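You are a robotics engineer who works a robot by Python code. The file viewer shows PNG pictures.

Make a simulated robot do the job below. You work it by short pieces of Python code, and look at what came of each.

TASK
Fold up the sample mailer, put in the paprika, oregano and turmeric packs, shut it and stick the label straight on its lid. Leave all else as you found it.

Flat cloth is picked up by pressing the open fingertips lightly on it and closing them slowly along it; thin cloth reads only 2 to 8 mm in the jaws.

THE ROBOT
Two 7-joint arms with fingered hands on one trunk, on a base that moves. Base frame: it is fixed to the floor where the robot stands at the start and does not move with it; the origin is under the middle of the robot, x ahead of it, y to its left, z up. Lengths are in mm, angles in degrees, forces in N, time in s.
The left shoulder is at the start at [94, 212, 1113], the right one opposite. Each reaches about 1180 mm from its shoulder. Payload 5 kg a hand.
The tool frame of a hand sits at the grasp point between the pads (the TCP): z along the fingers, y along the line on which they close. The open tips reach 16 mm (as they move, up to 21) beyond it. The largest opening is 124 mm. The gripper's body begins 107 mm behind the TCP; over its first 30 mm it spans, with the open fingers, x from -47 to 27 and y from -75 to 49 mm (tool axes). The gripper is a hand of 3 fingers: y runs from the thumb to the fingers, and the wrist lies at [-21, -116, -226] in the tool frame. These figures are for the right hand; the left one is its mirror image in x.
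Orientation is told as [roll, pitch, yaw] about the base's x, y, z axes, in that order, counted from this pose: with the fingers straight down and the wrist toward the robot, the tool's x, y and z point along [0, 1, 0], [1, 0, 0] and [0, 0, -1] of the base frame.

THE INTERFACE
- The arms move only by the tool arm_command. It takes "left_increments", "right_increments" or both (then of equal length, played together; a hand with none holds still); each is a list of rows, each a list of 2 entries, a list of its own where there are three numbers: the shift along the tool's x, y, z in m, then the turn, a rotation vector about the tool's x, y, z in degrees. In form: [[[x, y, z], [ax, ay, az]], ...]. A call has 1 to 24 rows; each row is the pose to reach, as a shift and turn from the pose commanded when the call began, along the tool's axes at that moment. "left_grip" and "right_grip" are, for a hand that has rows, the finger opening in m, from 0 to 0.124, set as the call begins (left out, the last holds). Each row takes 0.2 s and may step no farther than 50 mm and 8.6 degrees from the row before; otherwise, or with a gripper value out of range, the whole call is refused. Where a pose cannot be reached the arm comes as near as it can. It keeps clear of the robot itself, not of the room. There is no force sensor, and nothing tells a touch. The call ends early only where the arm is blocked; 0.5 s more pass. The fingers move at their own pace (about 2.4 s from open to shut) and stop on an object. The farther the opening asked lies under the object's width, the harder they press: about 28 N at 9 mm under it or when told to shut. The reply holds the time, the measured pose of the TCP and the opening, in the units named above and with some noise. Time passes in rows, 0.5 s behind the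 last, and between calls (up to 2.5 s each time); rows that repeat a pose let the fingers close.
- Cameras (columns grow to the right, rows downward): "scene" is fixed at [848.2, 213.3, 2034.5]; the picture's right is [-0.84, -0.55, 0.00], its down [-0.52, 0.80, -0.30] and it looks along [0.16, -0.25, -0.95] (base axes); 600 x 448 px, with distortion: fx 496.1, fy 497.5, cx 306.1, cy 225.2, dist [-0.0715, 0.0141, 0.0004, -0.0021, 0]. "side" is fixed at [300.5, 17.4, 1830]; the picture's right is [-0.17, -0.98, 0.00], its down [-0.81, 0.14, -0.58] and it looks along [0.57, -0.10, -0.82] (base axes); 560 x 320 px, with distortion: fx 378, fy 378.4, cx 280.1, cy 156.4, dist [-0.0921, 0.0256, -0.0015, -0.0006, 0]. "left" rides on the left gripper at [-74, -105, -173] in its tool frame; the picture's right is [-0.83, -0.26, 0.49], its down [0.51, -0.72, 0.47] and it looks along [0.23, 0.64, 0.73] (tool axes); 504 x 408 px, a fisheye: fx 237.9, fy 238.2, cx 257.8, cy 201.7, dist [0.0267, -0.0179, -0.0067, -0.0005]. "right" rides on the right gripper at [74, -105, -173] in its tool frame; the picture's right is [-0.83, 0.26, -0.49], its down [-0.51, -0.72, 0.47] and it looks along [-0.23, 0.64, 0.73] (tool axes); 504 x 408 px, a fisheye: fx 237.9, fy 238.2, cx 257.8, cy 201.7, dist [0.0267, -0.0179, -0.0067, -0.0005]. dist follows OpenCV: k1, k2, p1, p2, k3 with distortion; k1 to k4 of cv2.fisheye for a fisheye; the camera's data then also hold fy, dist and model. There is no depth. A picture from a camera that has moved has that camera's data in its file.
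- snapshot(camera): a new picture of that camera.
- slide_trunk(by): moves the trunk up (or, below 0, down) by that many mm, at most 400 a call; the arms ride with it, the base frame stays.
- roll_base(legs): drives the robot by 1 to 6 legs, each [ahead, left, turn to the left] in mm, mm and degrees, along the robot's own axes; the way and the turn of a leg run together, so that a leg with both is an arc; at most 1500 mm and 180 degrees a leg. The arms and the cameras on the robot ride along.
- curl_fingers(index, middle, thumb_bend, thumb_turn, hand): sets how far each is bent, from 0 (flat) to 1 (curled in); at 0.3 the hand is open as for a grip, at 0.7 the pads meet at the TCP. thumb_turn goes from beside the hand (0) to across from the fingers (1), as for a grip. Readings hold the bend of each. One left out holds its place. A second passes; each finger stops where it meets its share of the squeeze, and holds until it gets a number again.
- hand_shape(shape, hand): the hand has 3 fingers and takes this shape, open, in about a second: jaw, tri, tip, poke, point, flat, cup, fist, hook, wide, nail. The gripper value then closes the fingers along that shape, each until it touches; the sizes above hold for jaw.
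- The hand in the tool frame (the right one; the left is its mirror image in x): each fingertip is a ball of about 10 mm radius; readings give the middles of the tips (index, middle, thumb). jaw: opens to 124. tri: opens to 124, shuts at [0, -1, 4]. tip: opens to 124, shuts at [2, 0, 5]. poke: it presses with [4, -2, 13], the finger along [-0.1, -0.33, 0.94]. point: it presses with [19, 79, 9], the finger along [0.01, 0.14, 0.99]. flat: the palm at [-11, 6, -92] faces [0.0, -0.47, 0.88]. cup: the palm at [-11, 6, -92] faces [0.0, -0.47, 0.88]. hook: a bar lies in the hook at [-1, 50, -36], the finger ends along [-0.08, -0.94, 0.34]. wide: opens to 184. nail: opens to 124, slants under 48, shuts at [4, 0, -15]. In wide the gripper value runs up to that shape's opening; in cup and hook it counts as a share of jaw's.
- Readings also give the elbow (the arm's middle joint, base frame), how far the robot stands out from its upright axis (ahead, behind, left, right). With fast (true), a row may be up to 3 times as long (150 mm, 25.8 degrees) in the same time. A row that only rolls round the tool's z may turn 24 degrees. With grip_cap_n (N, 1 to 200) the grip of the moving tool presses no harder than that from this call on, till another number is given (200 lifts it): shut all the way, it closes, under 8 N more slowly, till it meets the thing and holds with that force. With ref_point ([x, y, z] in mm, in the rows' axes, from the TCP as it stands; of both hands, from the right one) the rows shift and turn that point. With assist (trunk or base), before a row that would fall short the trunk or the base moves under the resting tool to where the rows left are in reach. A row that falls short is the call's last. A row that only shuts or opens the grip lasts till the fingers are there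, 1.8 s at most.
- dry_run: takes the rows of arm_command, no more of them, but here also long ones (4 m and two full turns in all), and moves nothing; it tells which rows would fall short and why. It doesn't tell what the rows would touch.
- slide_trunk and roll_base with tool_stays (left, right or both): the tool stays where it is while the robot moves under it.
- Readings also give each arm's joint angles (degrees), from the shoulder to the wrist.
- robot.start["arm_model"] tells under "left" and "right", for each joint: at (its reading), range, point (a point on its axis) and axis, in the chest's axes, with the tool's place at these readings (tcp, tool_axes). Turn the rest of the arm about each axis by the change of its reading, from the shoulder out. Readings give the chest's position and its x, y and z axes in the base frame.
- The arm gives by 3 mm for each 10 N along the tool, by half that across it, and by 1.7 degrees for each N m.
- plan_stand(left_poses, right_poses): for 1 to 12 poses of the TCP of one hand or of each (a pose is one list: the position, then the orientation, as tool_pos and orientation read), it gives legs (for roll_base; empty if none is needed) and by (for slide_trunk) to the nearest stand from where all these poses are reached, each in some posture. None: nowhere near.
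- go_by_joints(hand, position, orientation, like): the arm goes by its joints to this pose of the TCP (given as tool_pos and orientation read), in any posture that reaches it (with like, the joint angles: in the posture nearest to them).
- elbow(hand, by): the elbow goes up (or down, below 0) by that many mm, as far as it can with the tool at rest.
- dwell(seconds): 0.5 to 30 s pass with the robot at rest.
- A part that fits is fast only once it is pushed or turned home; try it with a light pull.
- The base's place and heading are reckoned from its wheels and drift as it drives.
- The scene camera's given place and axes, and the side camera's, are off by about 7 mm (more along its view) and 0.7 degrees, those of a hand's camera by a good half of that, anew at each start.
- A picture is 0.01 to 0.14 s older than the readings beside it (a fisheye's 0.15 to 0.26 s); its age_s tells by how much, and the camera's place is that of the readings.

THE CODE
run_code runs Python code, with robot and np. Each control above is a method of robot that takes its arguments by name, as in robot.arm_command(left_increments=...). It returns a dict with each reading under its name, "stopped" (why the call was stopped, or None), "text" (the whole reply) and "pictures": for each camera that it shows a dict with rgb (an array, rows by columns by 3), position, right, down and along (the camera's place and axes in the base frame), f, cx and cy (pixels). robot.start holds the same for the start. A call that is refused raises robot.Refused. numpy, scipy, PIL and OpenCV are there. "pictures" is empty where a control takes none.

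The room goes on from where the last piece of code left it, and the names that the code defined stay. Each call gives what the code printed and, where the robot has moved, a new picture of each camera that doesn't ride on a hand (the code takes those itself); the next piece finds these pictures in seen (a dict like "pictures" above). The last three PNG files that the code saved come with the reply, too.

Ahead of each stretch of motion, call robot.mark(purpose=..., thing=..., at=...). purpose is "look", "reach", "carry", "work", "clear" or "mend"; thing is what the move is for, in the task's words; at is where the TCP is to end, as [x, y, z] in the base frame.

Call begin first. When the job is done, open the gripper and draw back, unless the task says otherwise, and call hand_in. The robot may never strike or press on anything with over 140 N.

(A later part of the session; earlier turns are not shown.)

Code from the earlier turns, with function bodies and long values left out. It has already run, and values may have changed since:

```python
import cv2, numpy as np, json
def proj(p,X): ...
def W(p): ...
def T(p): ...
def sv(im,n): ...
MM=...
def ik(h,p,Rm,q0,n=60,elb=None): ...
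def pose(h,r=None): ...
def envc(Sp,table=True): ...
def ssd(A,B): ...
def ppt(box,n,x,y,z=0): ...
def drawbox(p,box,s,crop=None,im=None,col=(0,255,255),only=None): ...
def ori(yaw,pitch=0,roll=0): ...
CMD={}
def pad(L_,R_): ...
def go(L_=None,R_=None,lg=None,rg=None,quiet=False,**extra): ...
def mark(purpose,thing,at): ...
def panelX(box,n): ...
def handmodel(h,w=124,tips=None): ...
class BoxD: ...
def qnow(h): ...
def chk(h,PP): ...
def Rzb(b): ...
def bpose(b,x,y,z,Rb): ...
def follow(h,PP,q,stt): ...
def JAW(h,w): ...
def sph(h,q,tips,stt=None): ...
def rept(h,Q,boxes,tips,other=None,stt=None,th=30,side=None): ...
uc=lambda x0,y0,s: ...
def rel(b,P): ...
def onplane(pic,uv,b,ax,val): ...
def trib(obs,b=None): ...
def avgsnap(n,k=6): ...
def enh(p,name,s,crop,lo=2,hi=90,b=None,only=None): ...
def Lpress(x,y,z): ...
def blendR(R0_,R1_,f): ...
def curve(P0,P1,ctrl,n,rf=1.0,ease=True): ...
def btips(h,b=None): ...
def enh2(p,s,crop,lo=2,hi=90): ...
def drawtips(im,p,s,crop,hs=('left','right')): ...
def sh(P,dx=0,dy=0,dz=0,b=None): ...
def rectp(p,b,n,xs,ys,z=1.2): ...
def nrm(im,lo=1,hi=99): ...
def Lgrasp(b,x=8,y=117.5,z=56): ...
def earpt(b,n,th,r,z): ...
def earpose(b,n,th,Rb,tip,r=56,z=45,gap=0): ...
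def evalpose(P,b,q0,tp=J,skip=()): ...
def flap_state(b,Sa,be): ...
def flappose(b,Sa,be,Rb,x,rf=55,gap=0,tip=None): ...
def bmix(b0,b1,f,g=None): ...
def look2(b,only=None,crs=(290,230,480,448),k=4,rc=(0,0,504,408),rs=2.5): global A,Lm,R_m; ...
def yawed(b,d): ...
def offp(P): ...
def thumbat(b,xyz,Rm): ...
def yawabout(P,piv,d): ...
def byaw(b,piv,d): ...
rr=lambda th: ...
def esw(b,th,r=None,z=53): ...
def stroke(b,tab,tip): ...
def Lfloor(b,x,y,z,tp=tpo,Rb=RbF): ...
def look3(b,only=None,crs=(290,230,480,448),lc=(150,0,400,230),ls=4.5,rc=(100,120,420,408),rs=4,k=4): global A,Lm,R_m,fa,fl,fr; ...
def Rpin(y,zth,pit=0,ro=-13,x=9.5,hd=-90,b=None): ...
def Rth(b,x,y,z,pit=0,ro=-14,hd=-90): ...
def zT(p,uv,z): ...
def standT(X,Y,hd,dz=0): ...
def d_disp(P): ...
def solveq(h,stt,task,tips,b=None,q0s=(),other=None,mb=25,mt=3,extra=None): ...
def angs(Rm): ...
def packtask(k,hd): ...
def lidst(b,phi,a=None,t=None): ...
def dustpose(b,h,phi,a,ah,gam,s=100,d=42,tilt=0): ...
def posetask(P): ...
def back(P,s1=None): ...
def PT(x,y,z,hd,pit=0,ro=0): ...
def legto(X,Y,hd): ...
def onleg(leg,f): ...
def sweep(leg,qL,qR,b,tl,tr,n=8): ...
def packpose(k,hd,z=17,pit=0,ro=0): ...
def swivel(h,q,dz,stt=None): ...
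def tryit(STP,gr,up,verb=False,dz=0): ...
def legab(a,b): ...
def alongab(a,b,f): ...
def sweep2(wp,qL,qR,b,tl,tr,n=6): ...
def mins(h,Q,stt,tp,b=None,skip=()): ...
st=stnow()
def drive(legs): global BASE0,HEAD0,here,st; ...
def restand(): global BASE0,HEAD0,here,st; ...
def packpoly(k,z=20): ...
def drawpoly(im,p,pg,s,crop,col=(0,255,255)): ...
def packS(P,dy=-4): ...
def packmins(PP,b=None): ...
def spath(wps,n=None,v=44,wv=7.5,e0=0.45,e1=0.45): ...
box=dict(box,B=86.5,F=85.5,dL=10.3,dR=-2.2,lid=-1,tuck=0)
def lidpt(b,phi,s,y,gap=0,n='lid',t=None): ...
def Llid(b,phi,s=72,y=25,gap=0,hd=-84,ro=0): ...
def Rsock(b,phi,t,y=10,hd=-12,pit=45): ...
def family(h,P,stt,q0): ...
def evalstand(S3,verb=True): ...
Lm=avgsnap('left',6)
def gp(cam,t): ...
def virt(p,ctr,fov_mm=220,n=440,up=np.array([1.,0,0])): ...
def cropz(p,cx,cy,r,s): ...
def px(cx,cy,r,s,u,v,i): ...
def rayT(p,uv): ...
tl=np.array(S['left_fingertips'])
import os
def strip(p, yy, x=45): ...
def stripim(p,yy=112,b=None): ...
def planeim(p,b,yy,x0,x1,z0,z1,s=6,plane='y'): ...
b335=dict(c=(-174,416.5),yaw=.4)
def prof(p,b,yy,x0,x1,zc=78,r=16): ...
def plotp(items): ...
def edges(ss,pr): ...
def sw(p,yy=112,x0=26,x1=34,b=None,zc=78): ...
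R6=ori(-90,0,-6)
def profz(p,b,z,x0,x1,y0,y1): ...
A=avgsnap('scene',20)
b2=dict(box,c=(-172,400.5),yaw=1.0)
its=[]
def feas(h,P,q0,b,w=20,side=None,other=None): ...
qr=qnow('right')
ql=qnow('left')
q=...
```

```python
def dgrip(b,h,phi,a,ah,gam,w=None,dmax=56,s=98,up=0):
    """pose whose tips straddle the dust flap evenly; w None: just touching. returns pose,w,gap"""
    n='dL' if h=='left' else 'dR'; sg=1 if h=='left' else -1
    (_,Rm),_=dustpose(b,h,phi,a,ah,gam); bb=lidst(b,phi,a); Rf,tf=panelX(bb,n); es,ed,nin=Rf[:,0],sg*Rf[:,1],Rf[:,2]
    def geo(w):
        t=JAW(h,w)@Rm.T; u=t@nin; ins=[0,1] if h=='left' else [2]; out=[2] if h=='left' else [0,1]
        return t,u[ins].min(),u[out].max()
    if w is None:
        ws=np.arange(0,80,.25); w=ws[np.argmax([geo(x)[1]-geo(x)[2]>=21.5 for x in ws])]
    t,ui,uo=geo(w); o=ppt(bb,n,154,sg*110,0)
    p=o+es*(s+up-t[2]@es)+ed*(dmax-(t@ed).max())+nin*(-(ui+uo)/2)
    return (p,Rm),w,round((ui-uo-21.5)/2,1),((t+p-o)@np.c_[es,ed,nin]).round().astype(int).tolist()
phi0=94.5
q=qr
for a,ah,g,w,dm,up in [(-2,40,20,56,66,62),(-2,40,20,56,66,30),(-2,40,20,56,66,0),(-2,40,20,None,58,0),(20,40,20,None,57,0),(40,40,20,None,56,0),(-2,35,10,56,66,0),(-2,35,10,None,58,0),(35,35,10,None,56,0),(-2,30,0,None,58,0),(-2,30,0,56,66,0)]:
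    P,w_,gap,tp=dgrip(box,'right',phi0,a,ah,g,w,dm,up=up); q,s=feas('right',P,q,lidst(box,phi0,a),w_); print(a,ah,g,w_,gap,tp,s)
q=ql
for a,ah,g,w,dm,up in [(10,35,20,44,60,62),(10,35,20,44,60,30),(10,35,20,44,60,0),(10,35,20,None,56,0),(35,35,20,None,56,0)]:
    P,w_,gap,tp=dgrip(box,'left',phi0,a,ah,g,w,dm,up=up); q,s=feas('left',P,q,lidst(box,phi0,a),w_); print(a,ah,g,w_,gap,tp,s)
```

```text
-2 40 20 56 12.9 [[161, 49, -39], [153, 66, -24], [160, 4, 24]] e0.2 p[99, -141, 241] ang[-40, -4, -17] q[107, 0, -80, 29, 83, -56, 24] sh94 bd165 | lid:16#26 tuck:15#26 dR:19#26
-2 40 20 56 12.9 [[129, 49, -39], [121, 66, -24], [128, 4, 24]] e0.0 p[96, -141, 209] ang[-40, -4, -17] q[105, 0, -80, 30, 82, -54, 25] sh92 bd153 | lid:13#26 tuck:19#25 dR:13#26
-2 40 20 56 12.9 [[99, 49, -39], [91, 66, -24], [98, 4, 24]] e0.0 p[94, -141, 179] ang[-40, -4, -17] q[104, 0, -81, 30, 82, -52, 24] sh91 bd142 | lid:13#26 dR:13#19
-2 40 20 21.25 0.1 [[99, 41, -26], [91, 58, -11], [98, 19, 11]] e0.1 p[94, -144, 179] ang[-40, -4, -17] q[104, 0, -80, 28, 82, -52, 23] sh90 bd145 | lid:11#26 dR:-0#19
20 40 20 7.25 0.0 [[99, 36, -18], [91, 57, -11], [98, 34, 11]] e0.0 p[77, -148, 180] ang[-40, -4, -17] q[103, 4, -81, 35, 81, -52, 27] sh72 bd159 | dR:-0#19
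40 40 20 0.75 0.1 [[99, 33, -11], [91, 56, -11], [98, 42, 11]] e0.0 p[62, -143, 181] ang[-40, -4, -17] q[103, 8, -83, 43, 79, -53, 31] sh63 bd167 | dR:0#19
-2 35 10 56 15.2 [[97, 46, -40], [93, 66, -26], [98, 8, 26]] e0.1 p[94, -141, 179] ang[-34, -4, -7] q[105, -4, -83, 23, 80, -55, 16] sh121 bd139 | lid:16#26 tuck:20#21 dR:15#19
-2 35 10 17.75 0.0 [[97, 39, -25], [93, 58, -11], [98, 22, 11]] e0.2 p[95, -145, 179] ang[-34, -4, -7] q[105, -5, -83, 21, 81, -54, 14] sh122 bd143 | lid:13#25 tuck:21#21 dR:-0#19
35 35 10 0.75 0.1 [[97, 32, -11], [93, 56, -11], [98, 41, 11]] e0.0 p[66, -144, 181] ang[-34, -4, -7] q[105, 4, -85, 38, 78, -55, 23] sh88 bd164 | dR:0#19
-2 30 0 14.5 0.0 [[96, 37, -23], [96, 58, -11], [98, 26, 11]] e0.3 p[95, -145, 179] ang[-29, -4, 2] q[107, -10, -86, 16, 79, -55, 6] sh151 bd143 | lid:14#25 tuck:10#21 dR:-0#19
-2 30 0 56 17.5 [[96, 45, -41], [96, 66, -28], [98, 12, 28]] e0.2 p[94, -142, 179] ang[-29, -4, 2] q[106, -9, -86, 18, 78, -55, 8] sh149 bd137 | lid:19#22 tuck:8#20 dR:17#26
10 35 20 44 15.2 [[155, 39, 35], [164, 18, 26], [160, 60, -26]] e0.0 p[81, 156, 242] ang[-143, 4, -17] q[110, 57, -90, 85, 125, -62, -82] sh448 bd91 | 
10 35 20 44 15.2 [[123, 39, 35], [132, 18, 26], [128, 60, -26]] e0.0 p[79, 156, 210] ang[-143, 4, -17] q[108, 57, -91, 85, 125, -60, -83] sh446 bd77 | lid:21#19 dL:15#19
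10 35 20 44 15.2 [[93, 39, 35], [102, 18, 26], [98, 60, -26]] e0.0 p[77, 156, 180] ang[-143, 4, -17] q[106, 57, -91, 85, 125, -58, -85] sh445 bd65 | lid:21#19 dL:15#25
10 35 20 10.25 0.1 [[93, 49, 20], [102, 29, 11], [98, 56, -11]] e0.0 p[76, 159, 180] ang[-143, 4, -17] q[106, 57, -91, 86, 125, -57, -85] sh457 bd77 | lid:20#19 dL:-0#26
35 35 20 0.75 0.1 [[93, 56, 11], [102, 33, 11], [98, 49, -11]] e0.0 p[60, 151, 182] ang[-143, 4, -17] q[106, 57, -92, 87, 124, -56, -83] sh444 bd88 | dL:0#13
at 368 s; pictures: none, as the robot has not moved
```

```python
f6=uc(270,225,6)
for nm,cs in (('ore',[(290,522),(522,435),(578,565),(345,658)]),('pap',[(362,740),(598,645),(657,778),(420,880)])):
    C=np.array([rel(box,(np.ravel(zT(A,f6(*c),22)),np.eye(3)))[0][:2] for c in cs]); d=C[0]+C[3]-C[1]-C[2]
    print(nm,C.round().tolist(),C.mean(0).round(1),np.degrees(np.arctan2(d[1],d[0])).round(1))
p,Rm=pose('left'); f5=uc(200,120,5)
for uv in [(445,396),(585,645),(150,572)]:
    a,d=rayT(Lm,f5(*uv)); a=Rm.T@(a-p); d=Rm.T@d; print((a+d*((-5-a[2])/d[2])).round(1))
bb=lidst(box,phi0,None); 
gR,_,_,_=dgrip(box,'right',phi0,-2,40,20,46,64,up=48)
P0=CMD['right']; Pu=bpose(box,2,145,100,R6); P0m=pose('right')
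wR=[P0,sh(P0,0,0,24),bpose(box,-8,90,160,ori(-84,-1,-14)),bpose(box,5,-50,228,ori(-62,-3,-20)),bpose(box,62,-146,250,ori(-45,-4,-18)),gR]
PR=spath(wR,v=42); print(len(PR),chk('right',PR))
gL=bpose(box,5,4,39,ori(-85,0,0))
wL=[CMD['left'],bpose(box,0,250,350,ori(-83,3,0)),bpose(box,-2,50,215,ori(-85,1,0)),bpose(box,4,7,110,ori(-85,0,0)),gL]
PL=[CMD['left']]*2+spath(wL,v=46,e1=.35); print(len(PL),chk('left',PL))
PL_,PR_=pad(PL,PR)
QR,e=follow('right',PR_,qnow('right'),st); QL,e2=follow('left',PL_,qnow('left'),st); print(e,e2)
rept('right',QR[:len(PR)],box,JAW('right',44)); rept('left',QL,box,tl)
print([round(ssd(sph('right',a,JAW('right',44)),np.r_[sph('left',b,tl),packS(p)])) for a,b,p in zip(QR,QL,PL_)]); print(packmins(PL_))
```

```text
ore [[57.0, -60.0], [-39.0, -68.0], [-45.0, -13.0], [52.0, -4.0]] [  6.2 -36.4] 4.8
pap [[54.0, 27.0], [-43.0, 18.0], [-49.0, 71.0], [48.0, 82.0]] [ 2.3 49.5] 5.8
[-47.7  23.   -5. ]
[-50.9 -30.6  -5. ]
[16.2 22.4 -5. ]
12 (41, np.float64(6.4))
16 (46, np.float64(0.7))
0.29074931653336933 0.22579921657098617
0 [4, 147, 100] [100, -1, -94, 79, 46, -100, 123]  | eFL:14#19 eBL:16#13 SL:6#19 TL:5#19 IL:6#19
1 [0, 134, 129] [101, 2, -93, 83, 46, -98, 122]  | 
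2 [-7, 102, 152] [103, 7, -91, 87, 45, -93, 120]  | 
3 [-8, 68, 175] [104, 12, -90, 89, 46, -87, 114]  | 
4 [-6, 32, 194] [105, 15, -89, 88, 48, -81, 106]  | 
5 [-2, -4, 211] [105, 18, -87, 85, 51, -74, 97]  | 
6 [4, -42, 226] [105, 20, -86, 80, 55, -67, 86]  | 
7 [13, -80, 236] [106, 19, -84, 73, 61, -62, 73]  | 
8 [30, -116, 244] [106, 16, -83, 63, 68, -59, 59]  | 
9 [56, -145, 250] [107, 10, -81, 48, 76, -57, 40]  | 
10 [84, -145, 238] [106, 3, -79, 35, 80, -56, 29]  | lid:26#26 tuck:27#26 dR:18#19
11 [98, -142, 227] [106, 0, -78, 29, 81, -55, 24]  | lid:11#26 tuck:13#26 dR:10#26
0 [5, 384, 375] [125, 89, -87, 123, 99, -63, 3]  | 
1 [5, 384, 375] [125, 89, -87, 123, 99, -63, 3]  | 
2 [4, 364, 374] [125, 86, -87, 123, 97, -62, 5]  | 
3 [3, 326, 368] [124, 82, -88, 121, 95, -62, 8]  | 
4 [1, 282, 359] [123, 76, -89, 118, 92, -60, 11]  | 
5 [0, 238, 346] [122, 70, -90, 115, 89, -59, 14]  | 
6 [-1, 195, 329] [120, 65, -91, 112, 87, -58, 15]  | 
7 [-2, 155, 307] [119, 61, -92, 108, 85, -56, 16]  | 
8 [-2, 117, 282] [117, 56, -93, 104, 84, -54, 17]  | 
9 [-2, 82, 252] [115, 52, -94, 100, 82, -52, 17]  | 
10 [-2, 52, 218] [112, 48, -95, 95, 81, -49, 16]  | 
11 [0, 28, 178] [110, 45, -96, 91, 80, -47, 16]  | 
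12 [3, 12, 136] [107, 42, -97, 87, 79, -44, 15]  | 
13 [4, 6, 91] [104, 40, -98, 85, 78, -42, 14]  | tuck:23#0
14 [5, 4, 55] [102, 39, -99, 83, 76, -39, 14] table:41 | lid:28#0 tuck:16#0
15 [5, 4, 39] [101, 39, -99, 82, 76, -38, 14] table:25 | base:23#13 lid:20#0 tuck:14#0 dL:22#0
[33, 43, 61, 65, 52, 55, 68, 76, 88, 106, 98, 80, 74, 79, 94, 103]
[[168, 168, 169, 171, 177, 180, 181, 179, 175, 167, 156, 140, 120, 97, 80, 73], [251, 251, 235, 206, 173, 132, 91, 58, 45, 43, 40, 35, 29, 24, 21, 20], [578, 578, 567, 546, 522, 499, 477, 456, 438, 423, 409, 396, 385, 380, 380, 379]]
at 368 s; pictures: none, as the robot has not moved
```

```python
gL=bpose(box,2,3,39.5,ori(-85,0,0))
wL=[CMD['left'],bpose(box,-2,250,350,ori(-83,3,0)),bpose(box,-4,50,215,ori(-85,1,0)),bpose(box,1,6,110,ori(-85,0,0)),gL]
PL=[CMD['left']]*2+spath(wL,n=15,e1=.3)
gR,_,_,_=dgrip(box,'right',phi0,-2,40,20,46,64,up=48); gR=sh(gR,-2,0,0)
wR[-1]=gR; PR=spath(wR,n=13)
print(chk('left',PL),chk('right',PR))
mark('carry','turmeric pack',gL[0])
r=go(PL,PR,rg=46,grip_cap_n=12)
print(btips('left'),btips('right'))
look3(box,only=['base','F','B','SL','SR','lid','dL','dR','tuck'],crs=(255,200,440,428),lc=(100,100,420,400),ls=4,rc=(80,80,400,380),rs=4,k=6)
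```

```text
(43, np.float64(0.6)) (37, np.float64(6.0))
t 371.8 stopped: None base [-14.4, -46.8, -0.7]
left T [-174.3  404.1   38.9] [ -0.2  -0.1 -84.3] w 48.9 wide q [ 101   39 -101   82   76  -37   15] elb [-174.  945.  393.]
right T [-74.4 259.5 223.8] [ 17.1   3.4 -38.9] w 47.4 jaw q [105   0 -77  30  79 -55  24] elb [-612.  440.  430.]
  left meas-cmd [-4.   0.3 -0.6] [-0.1  0.2 -0.5] tips [[-8, 34, 5], [15, 32, 4], [0, -38, 4]]
  right meas-cmd [-1.  -1.4 -3. ] [-0. -0.  0.] tips [[8, 33, 6], [-16, 32, 5], [-1, -34, 3]]
[[ -6.8 -30.7  34.2]
 [ 15.9 -27.   34.4]
 [ -5.   41.5  35. ]] [[ 125.9 -157.1  218.8]
 [ 109.8 -174.4  212.5]
 [  68.9 -121.4  222.2]]
at 372 s; pictures: scene, side, a.png, b.png, c.png
```

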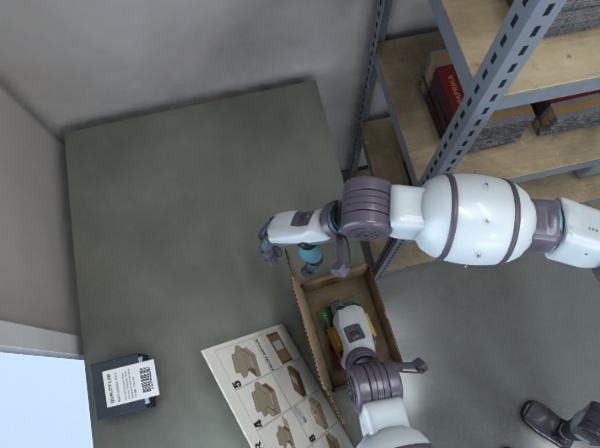

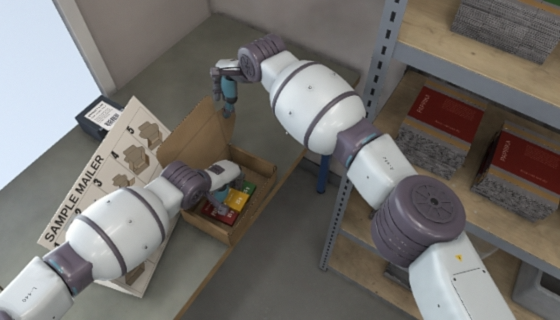

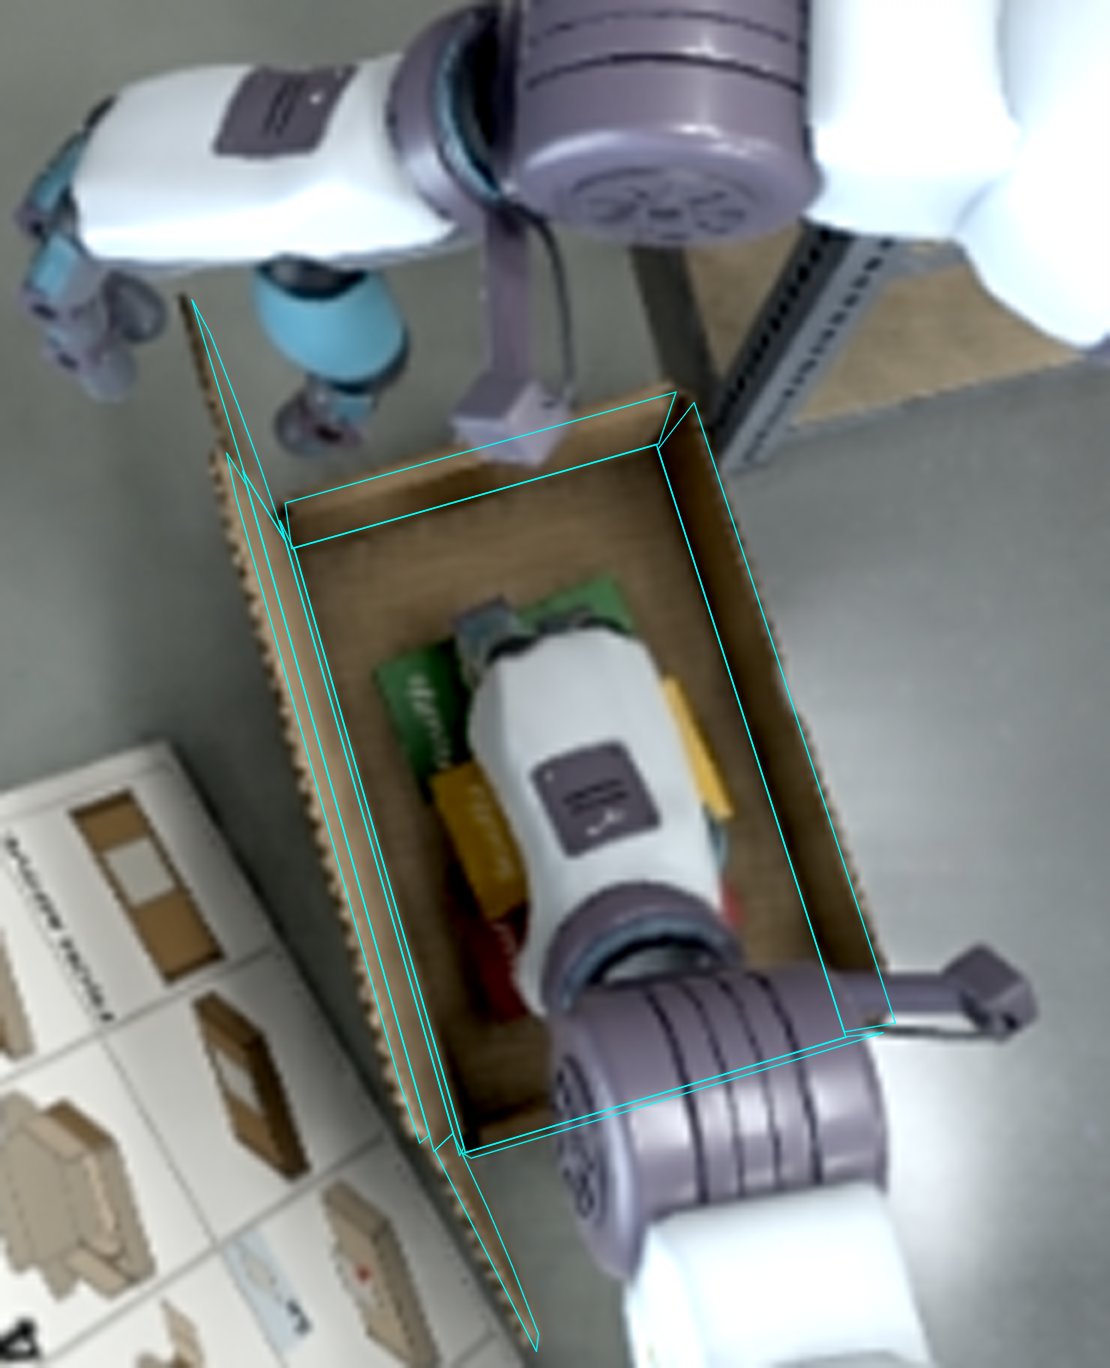

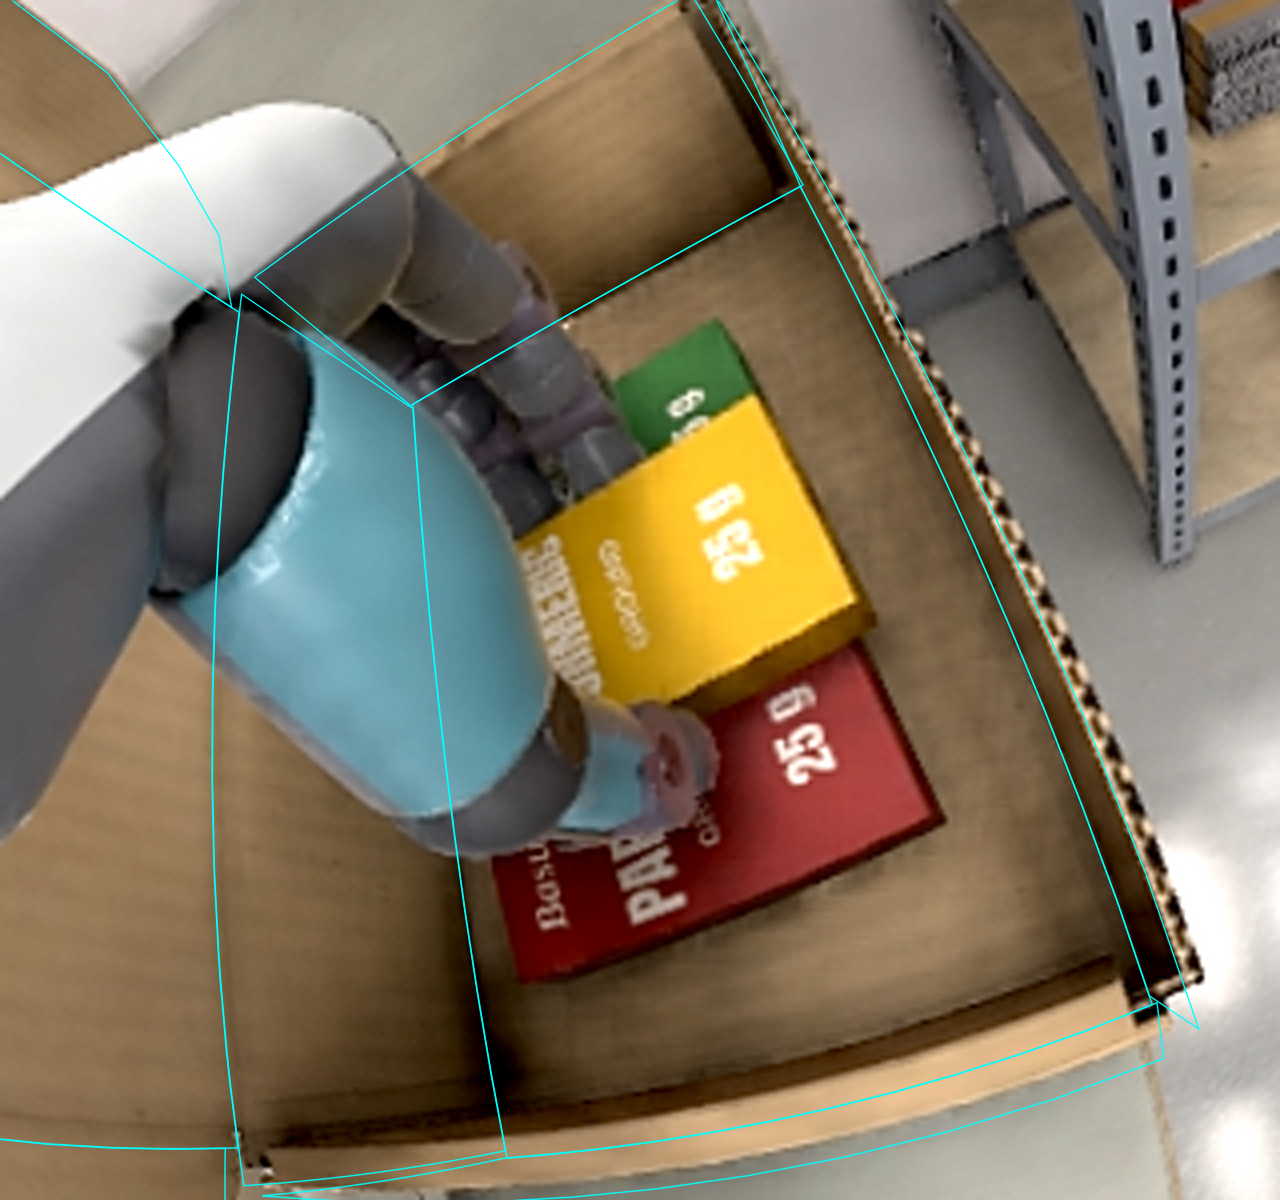

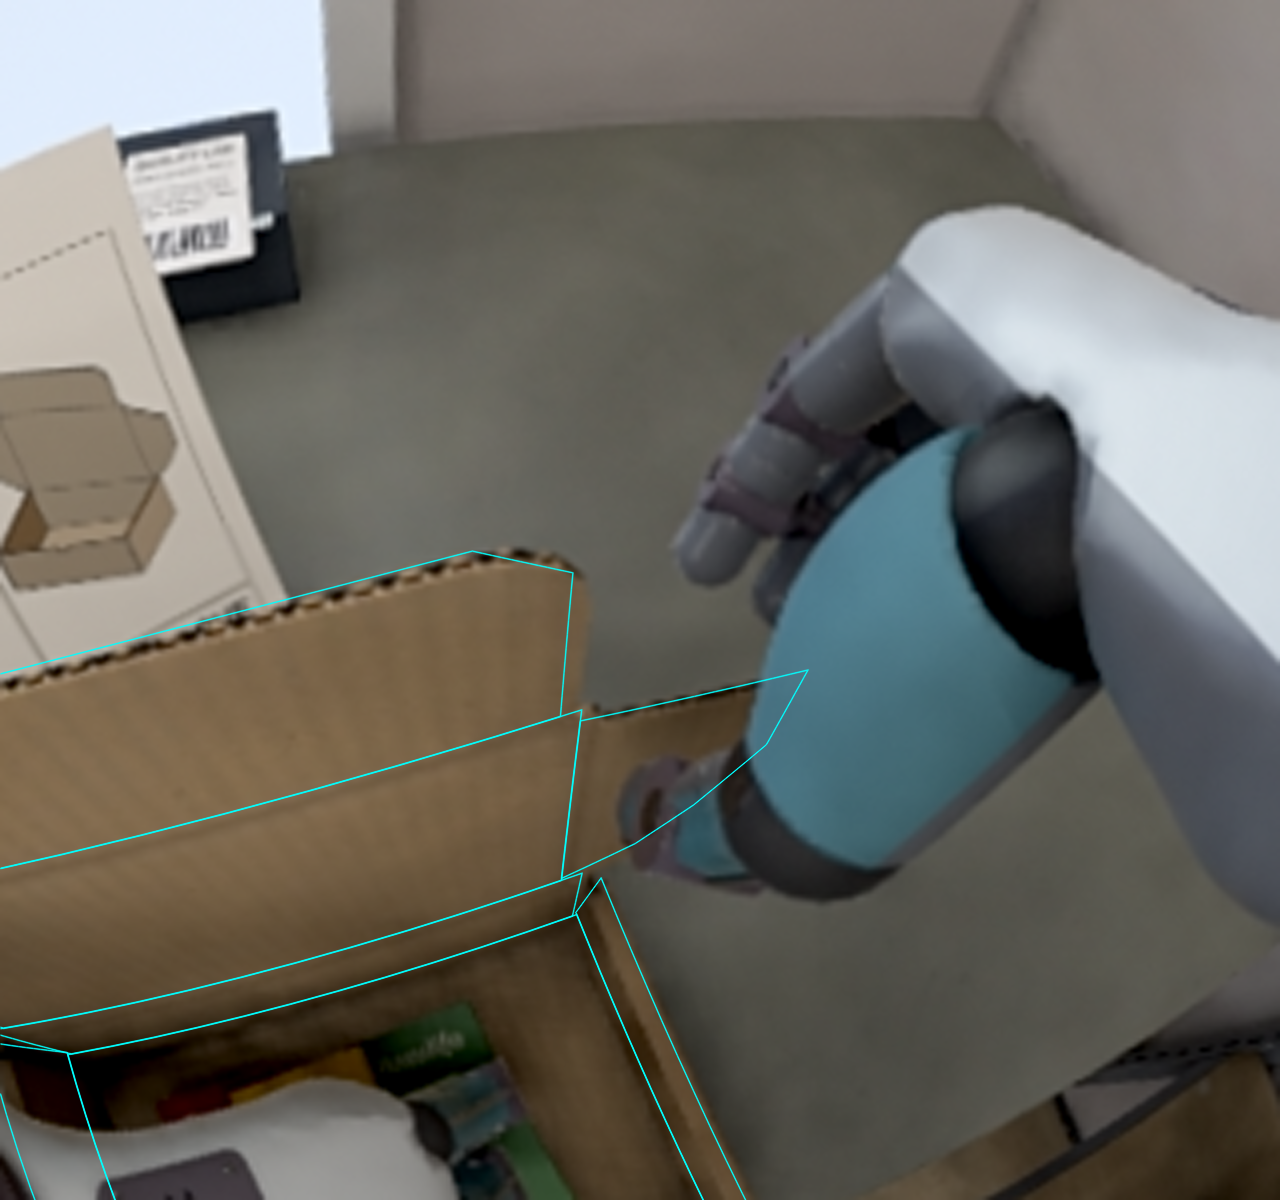

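```python
Lm=avgsnap('left',14); A=avgsnap('scene',16)
print(rel(box,(np.ravel(T(np.array(Lm['position']))),np.eye(3)))[0].round())
its=[]
for x0,x1 in ((-66,-58),(-50,-32),(-15,15),(32,50)):
    ys,pr=profz(Lm,box,3,x0,x1,92,124); its.append((f'{x0} L(108)',ys-108,pr,0)); print(x0,[(float(a),round(float(c),1)) for a,c in edges(ys,pr)])
ys,pr=profz(Lm,box,3,-60,-35,-130,-98); its.append(('R(-114)',ys+114,pr,0)); print('R',[(float(a),round(float(c),1)) for a,c in edges(ys,pr)])
for a_,b_ in ((96,128),(-140,-108)):
    ys,pr=profz(A,box,3,50,66,a_,b_); its.append(('scene',ys-(a_+b_)/2,pr,0)); print('scene',[(float(a),round(float(c),1)) for a,c in edges(ys,pr)])
sv(plotp(its),'a.png')
sv(planeim(Lm,box,3,-95,95,70,135,8,'z'),'b.png')
sv(planeim(Lm,box,78,-95,95,90,135,8,'z'),'c.png')
```

```text
[-80. 100. 205.]
-66 [(103.5, -5.1), (106.6, -9.0), (108.0, 4.9), (113.0, 37.8)]
-50 [(103.7, -4.9), (106.6, -21.5), (108.0, 6.5), (113.1, 33.3)]
-15 [(107.2, -11.8), (113.5, 32.1)]
32 [(107.3, -10.4), (108.8, 4.1), (114.0, 26.7)]
R [(-122.1, -1.2), (-118.4, -1.9), (-114.4, 8.7), (-104.6, 1.2)]
scene [(99.1, -1.0), (102.9, -1.5), (108.6, -3.7), (113.0, 6.6), (122.1, 5.7)]
scene [(-137.1, 1.3), (-130.7, -4.2), (-119.4, -1.9), (-114.8, 3.2), (-108.8, 0.6)]
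at 372 s; pictures: a.png, b.png, c.png
```

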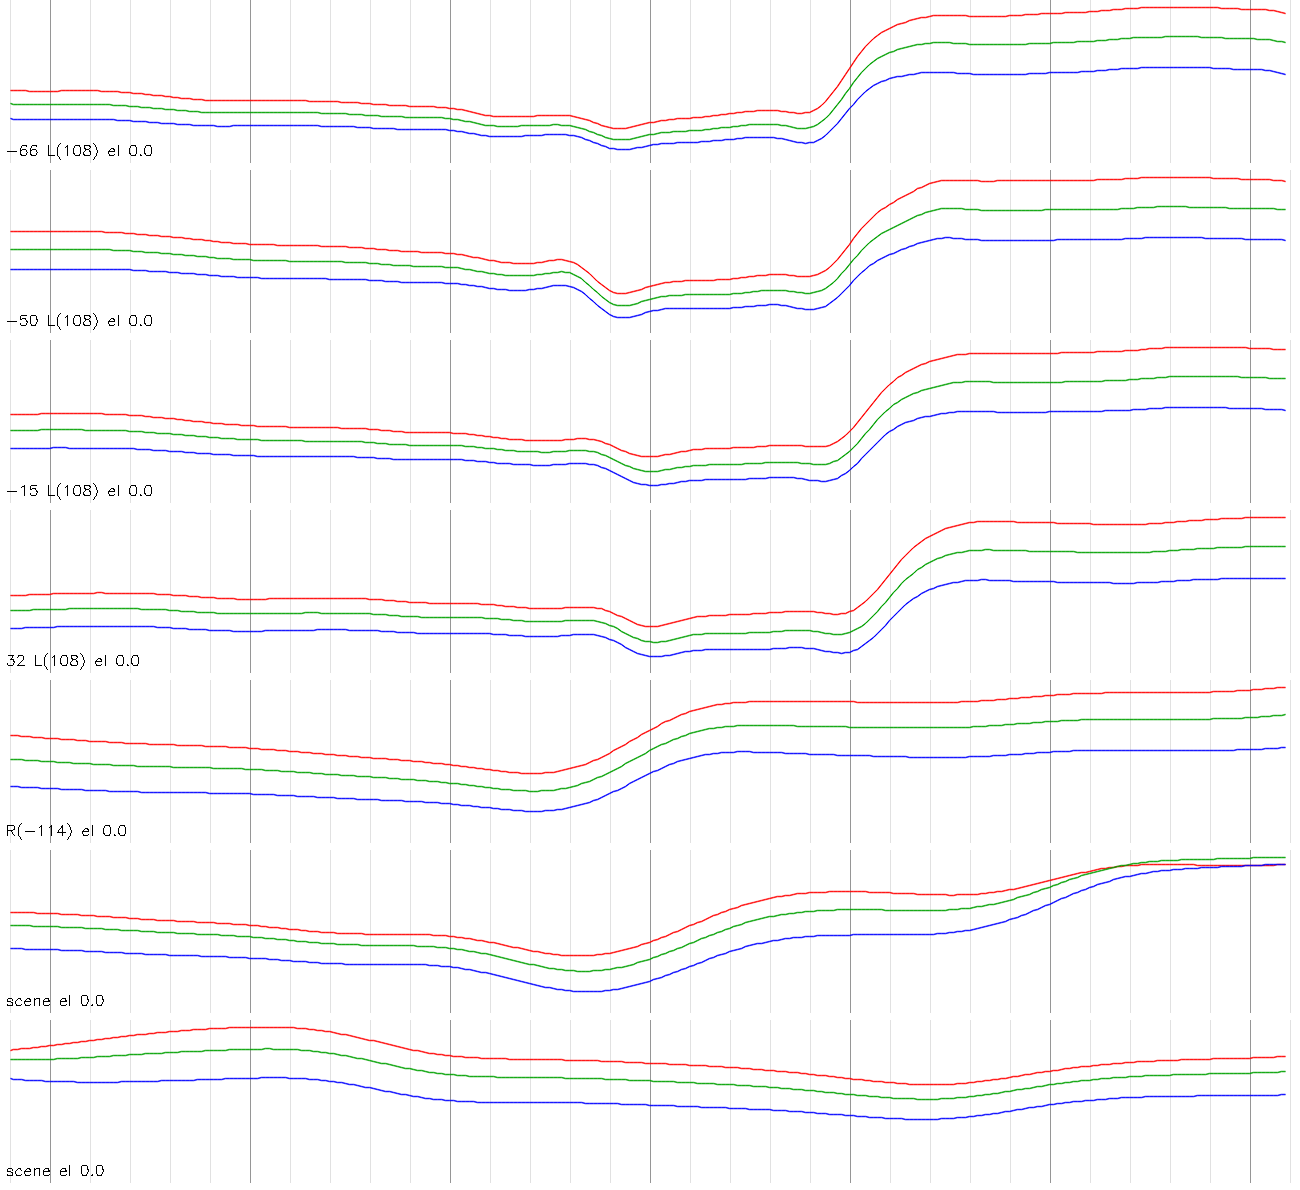

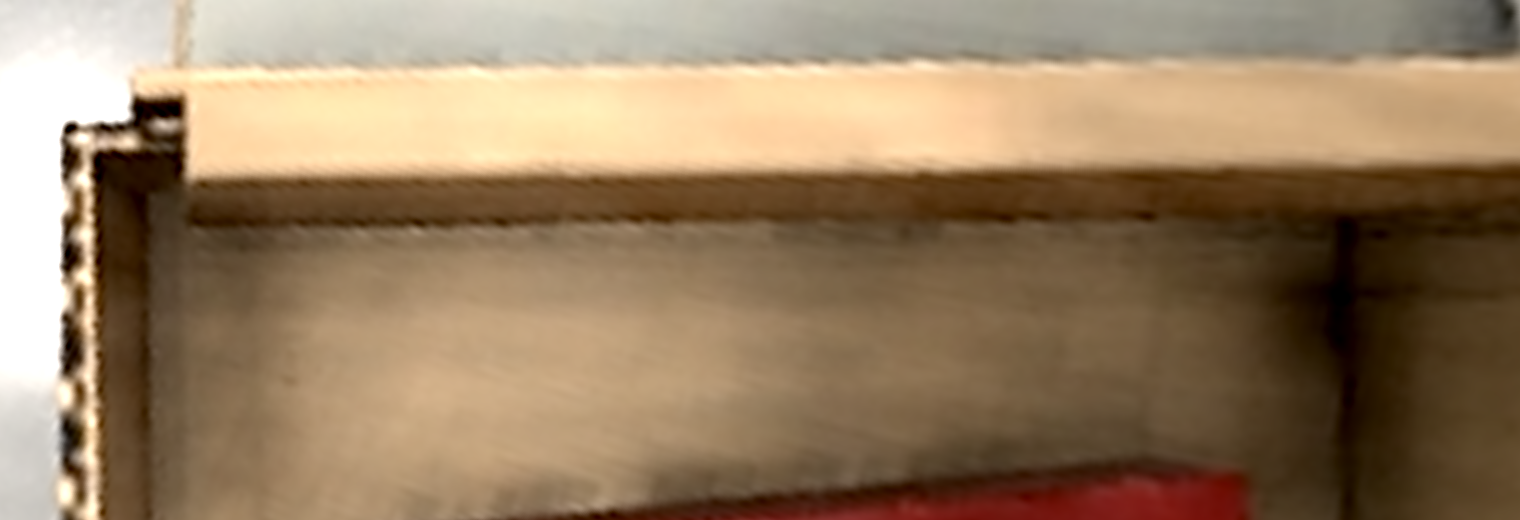

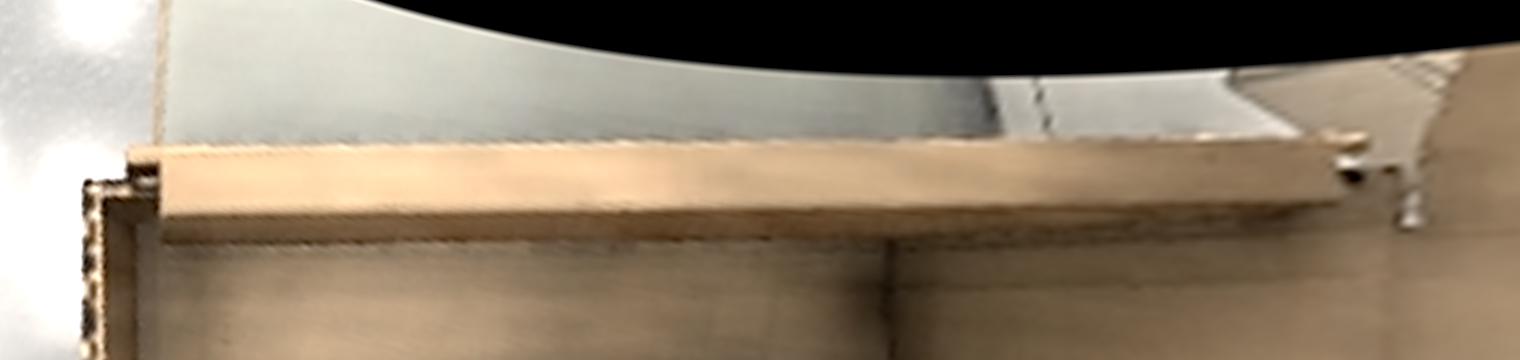

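```python
box.update(c=(-172.0,397.7))
gL0,_,_,_=dgrip(box,'left',phi0,10,35,20,50,60,up=0); gL1,_,_,_=dgrip(box,'left',phi0,10,35,20,50,62,up=50)
P0=CMD['left']
wL=[P0,sh(P0,-2,0,55),bpose(box,-8,45,165,ori(-90,1,-4)),bpose(box,5,125,228,ori(-113,2,-11)),bpose(box,50,165,250,ori(-136,4,-16)),gL1,gL0]
PL=[P0,sh(P0,0,0,1)]+spath(wL,v=42,wv=7.5,e0=.4,e1=.35); print(len(PL),chk('left',PL))
QL,e=follow('left',PL,qnow('left'),st); print(e)
rept('left',QL,box,JAW('left',64))
gR0,_,_,_=dgrip(box,'right',phi0,-2,40,20,46,61,up=0)
print([round(ssd(sph('right',qnow('right'),JAW('right',44)),sph('left',b,tl))) for b in QL])
```

```text
16 (41, np.float64(7.5))
0.17616783036966793
0 [2, 6, 40] [102, 39, -101, 82, 76, -37, 15] table:25 | base:23#19 lid:23#0 tuck:18#0 dL:24#0
1 [2, 6, 40] [102, 39, -101, 82, 76, -37, 15] table:25 | base:24#19 lid:24#0 tuck:18#0 dL:25#0
2 [1, 6, 56] [103, 39, -100, 83, 77, -38, 15] table:41 | tuck:20#0
3 [0, 6, 88] [105, 40, -100, 85, 78, -41, 15]  | tuck:26#0
4 [-4, 17, 127] [108, 42, -99, 89, 78, -43, 14]  | 
5 [-8, 40, 160] [110, 45, -99, 94, 78, -44, 13]  | 
6 [-7, 65, 185] [112, 49, -98, 97, 82, -45, 4]  | 
7 [-3, 92, 206] [113, 52, -97, 99, 88, -45, -7]  | 
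8 [2, 116, 222] [113, 55, -96, 101, 94, -46, -19]  | 
9 [9, 134, 233] [113, 58, -94, 101, 100, -48, -31]  | 
10 [20, 150, 242] [112, 59, -92, 99, 107, -50, -45]  | 
11 [35, 162, 248] [110, 60, -90, 97, 113, -54, -57]  | 
12 [55, 164, 249] [109, 60, -88, 92, 119, -58, -70]  | 
13 [80, 156, 226] [106, 57, -86, 85, 123, -62, -82]  | lid:27#19 tuck:28#19 dL:25#19
14 [79, 155, 194] [104, 57, -87, 85, 123, -60, -83]  | lid:26#19 dL:23#19
15 [77, 155, 180] [103, 57, -87, 85, 122, -59, -84]  | lid:27#19 dL:23#25
[99, 98, 90, 77, 80, 95, 114, 131, 143, 156, 170, 182, 187, 195, 209, 213]
at 372 s; pictures: none, as the robot has not moved
```

```python
gL0,_,_,_=dgrip(box,'left',phi0,10,35,20,None,56,up=0); gL1=dgrip(box,'left',phi0,10,35,20,None,57,up=50)[0]
gR0,_,_,_=dgrip(box,'right',phi0,-2,40,20,None,58,up=0); gR0=sh(gR0,1,1,2)
wL[-2:]=[gL1,gL0]
PL=[P0,sh(P0,0,0,1)]+spath(wL,n=15,e0=.4,e1=.35)
PR=[CMD['right']]*12+spath([CMD['right'],gR0],n=5)
print(chk('left',PL),chk('right',PR),len(PL),len(PR))
mark('reach','dust flaps of the mailer lid',gL0[0])
r=go(PL,PR,lg=64,rg=56)
print(btips('left'),btips('right'))
look3(box,only=['base','F','B','SL','SR','lid','dL','dR','tuck'],crs=(255,200,440,448),lc=(100,60,420,400),ls=3.6,rc=(80,60,400,380),rs=3.6,k=6)
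```

```text
(39, np.float64(6.8)) (13, np.float64(0.0)) 17 17
t 376.5 stopped: None base [-14.4, -46.7, -0.6]
left T [-100.6  558.9  180.5] [  17.4   -3.8 -144.1] w 63.5 wide q [102  57 -86  85 122 -59 -84] elb [-158. 1093.  422.]
right T [-74.6 257.2 178.8] [ 17.1   3.4 -38.9] w 54.8 jaw q [102  -1 -76  27  79 -53  22] elb [-607.  449.  406.]
  left meas-cmd [-1.2  1.   0.1] [-0.1  0.1 -0.3] tips [[-8, 41, 5], [15, 41, 5], [0, -43, 4]]
  right meas-cmd [-0.8  0.6 -2.1] [-0. -0.  0.] tips [[8, 39, 5], [-16, 38, 4], [0, -39, 3]]
[[ 37.1 141.1 176.4]
 [ 49.6 123.4 182.8]
 [110.9 182.8 173.5]] [[ 130.1 -160.6  173.7]
 [ 114.1 -176.8  167.7]
 [  65.2 -116.9  178.6]]
at 377 s; pictures: scene, side, a.png, b.png, c.png
```

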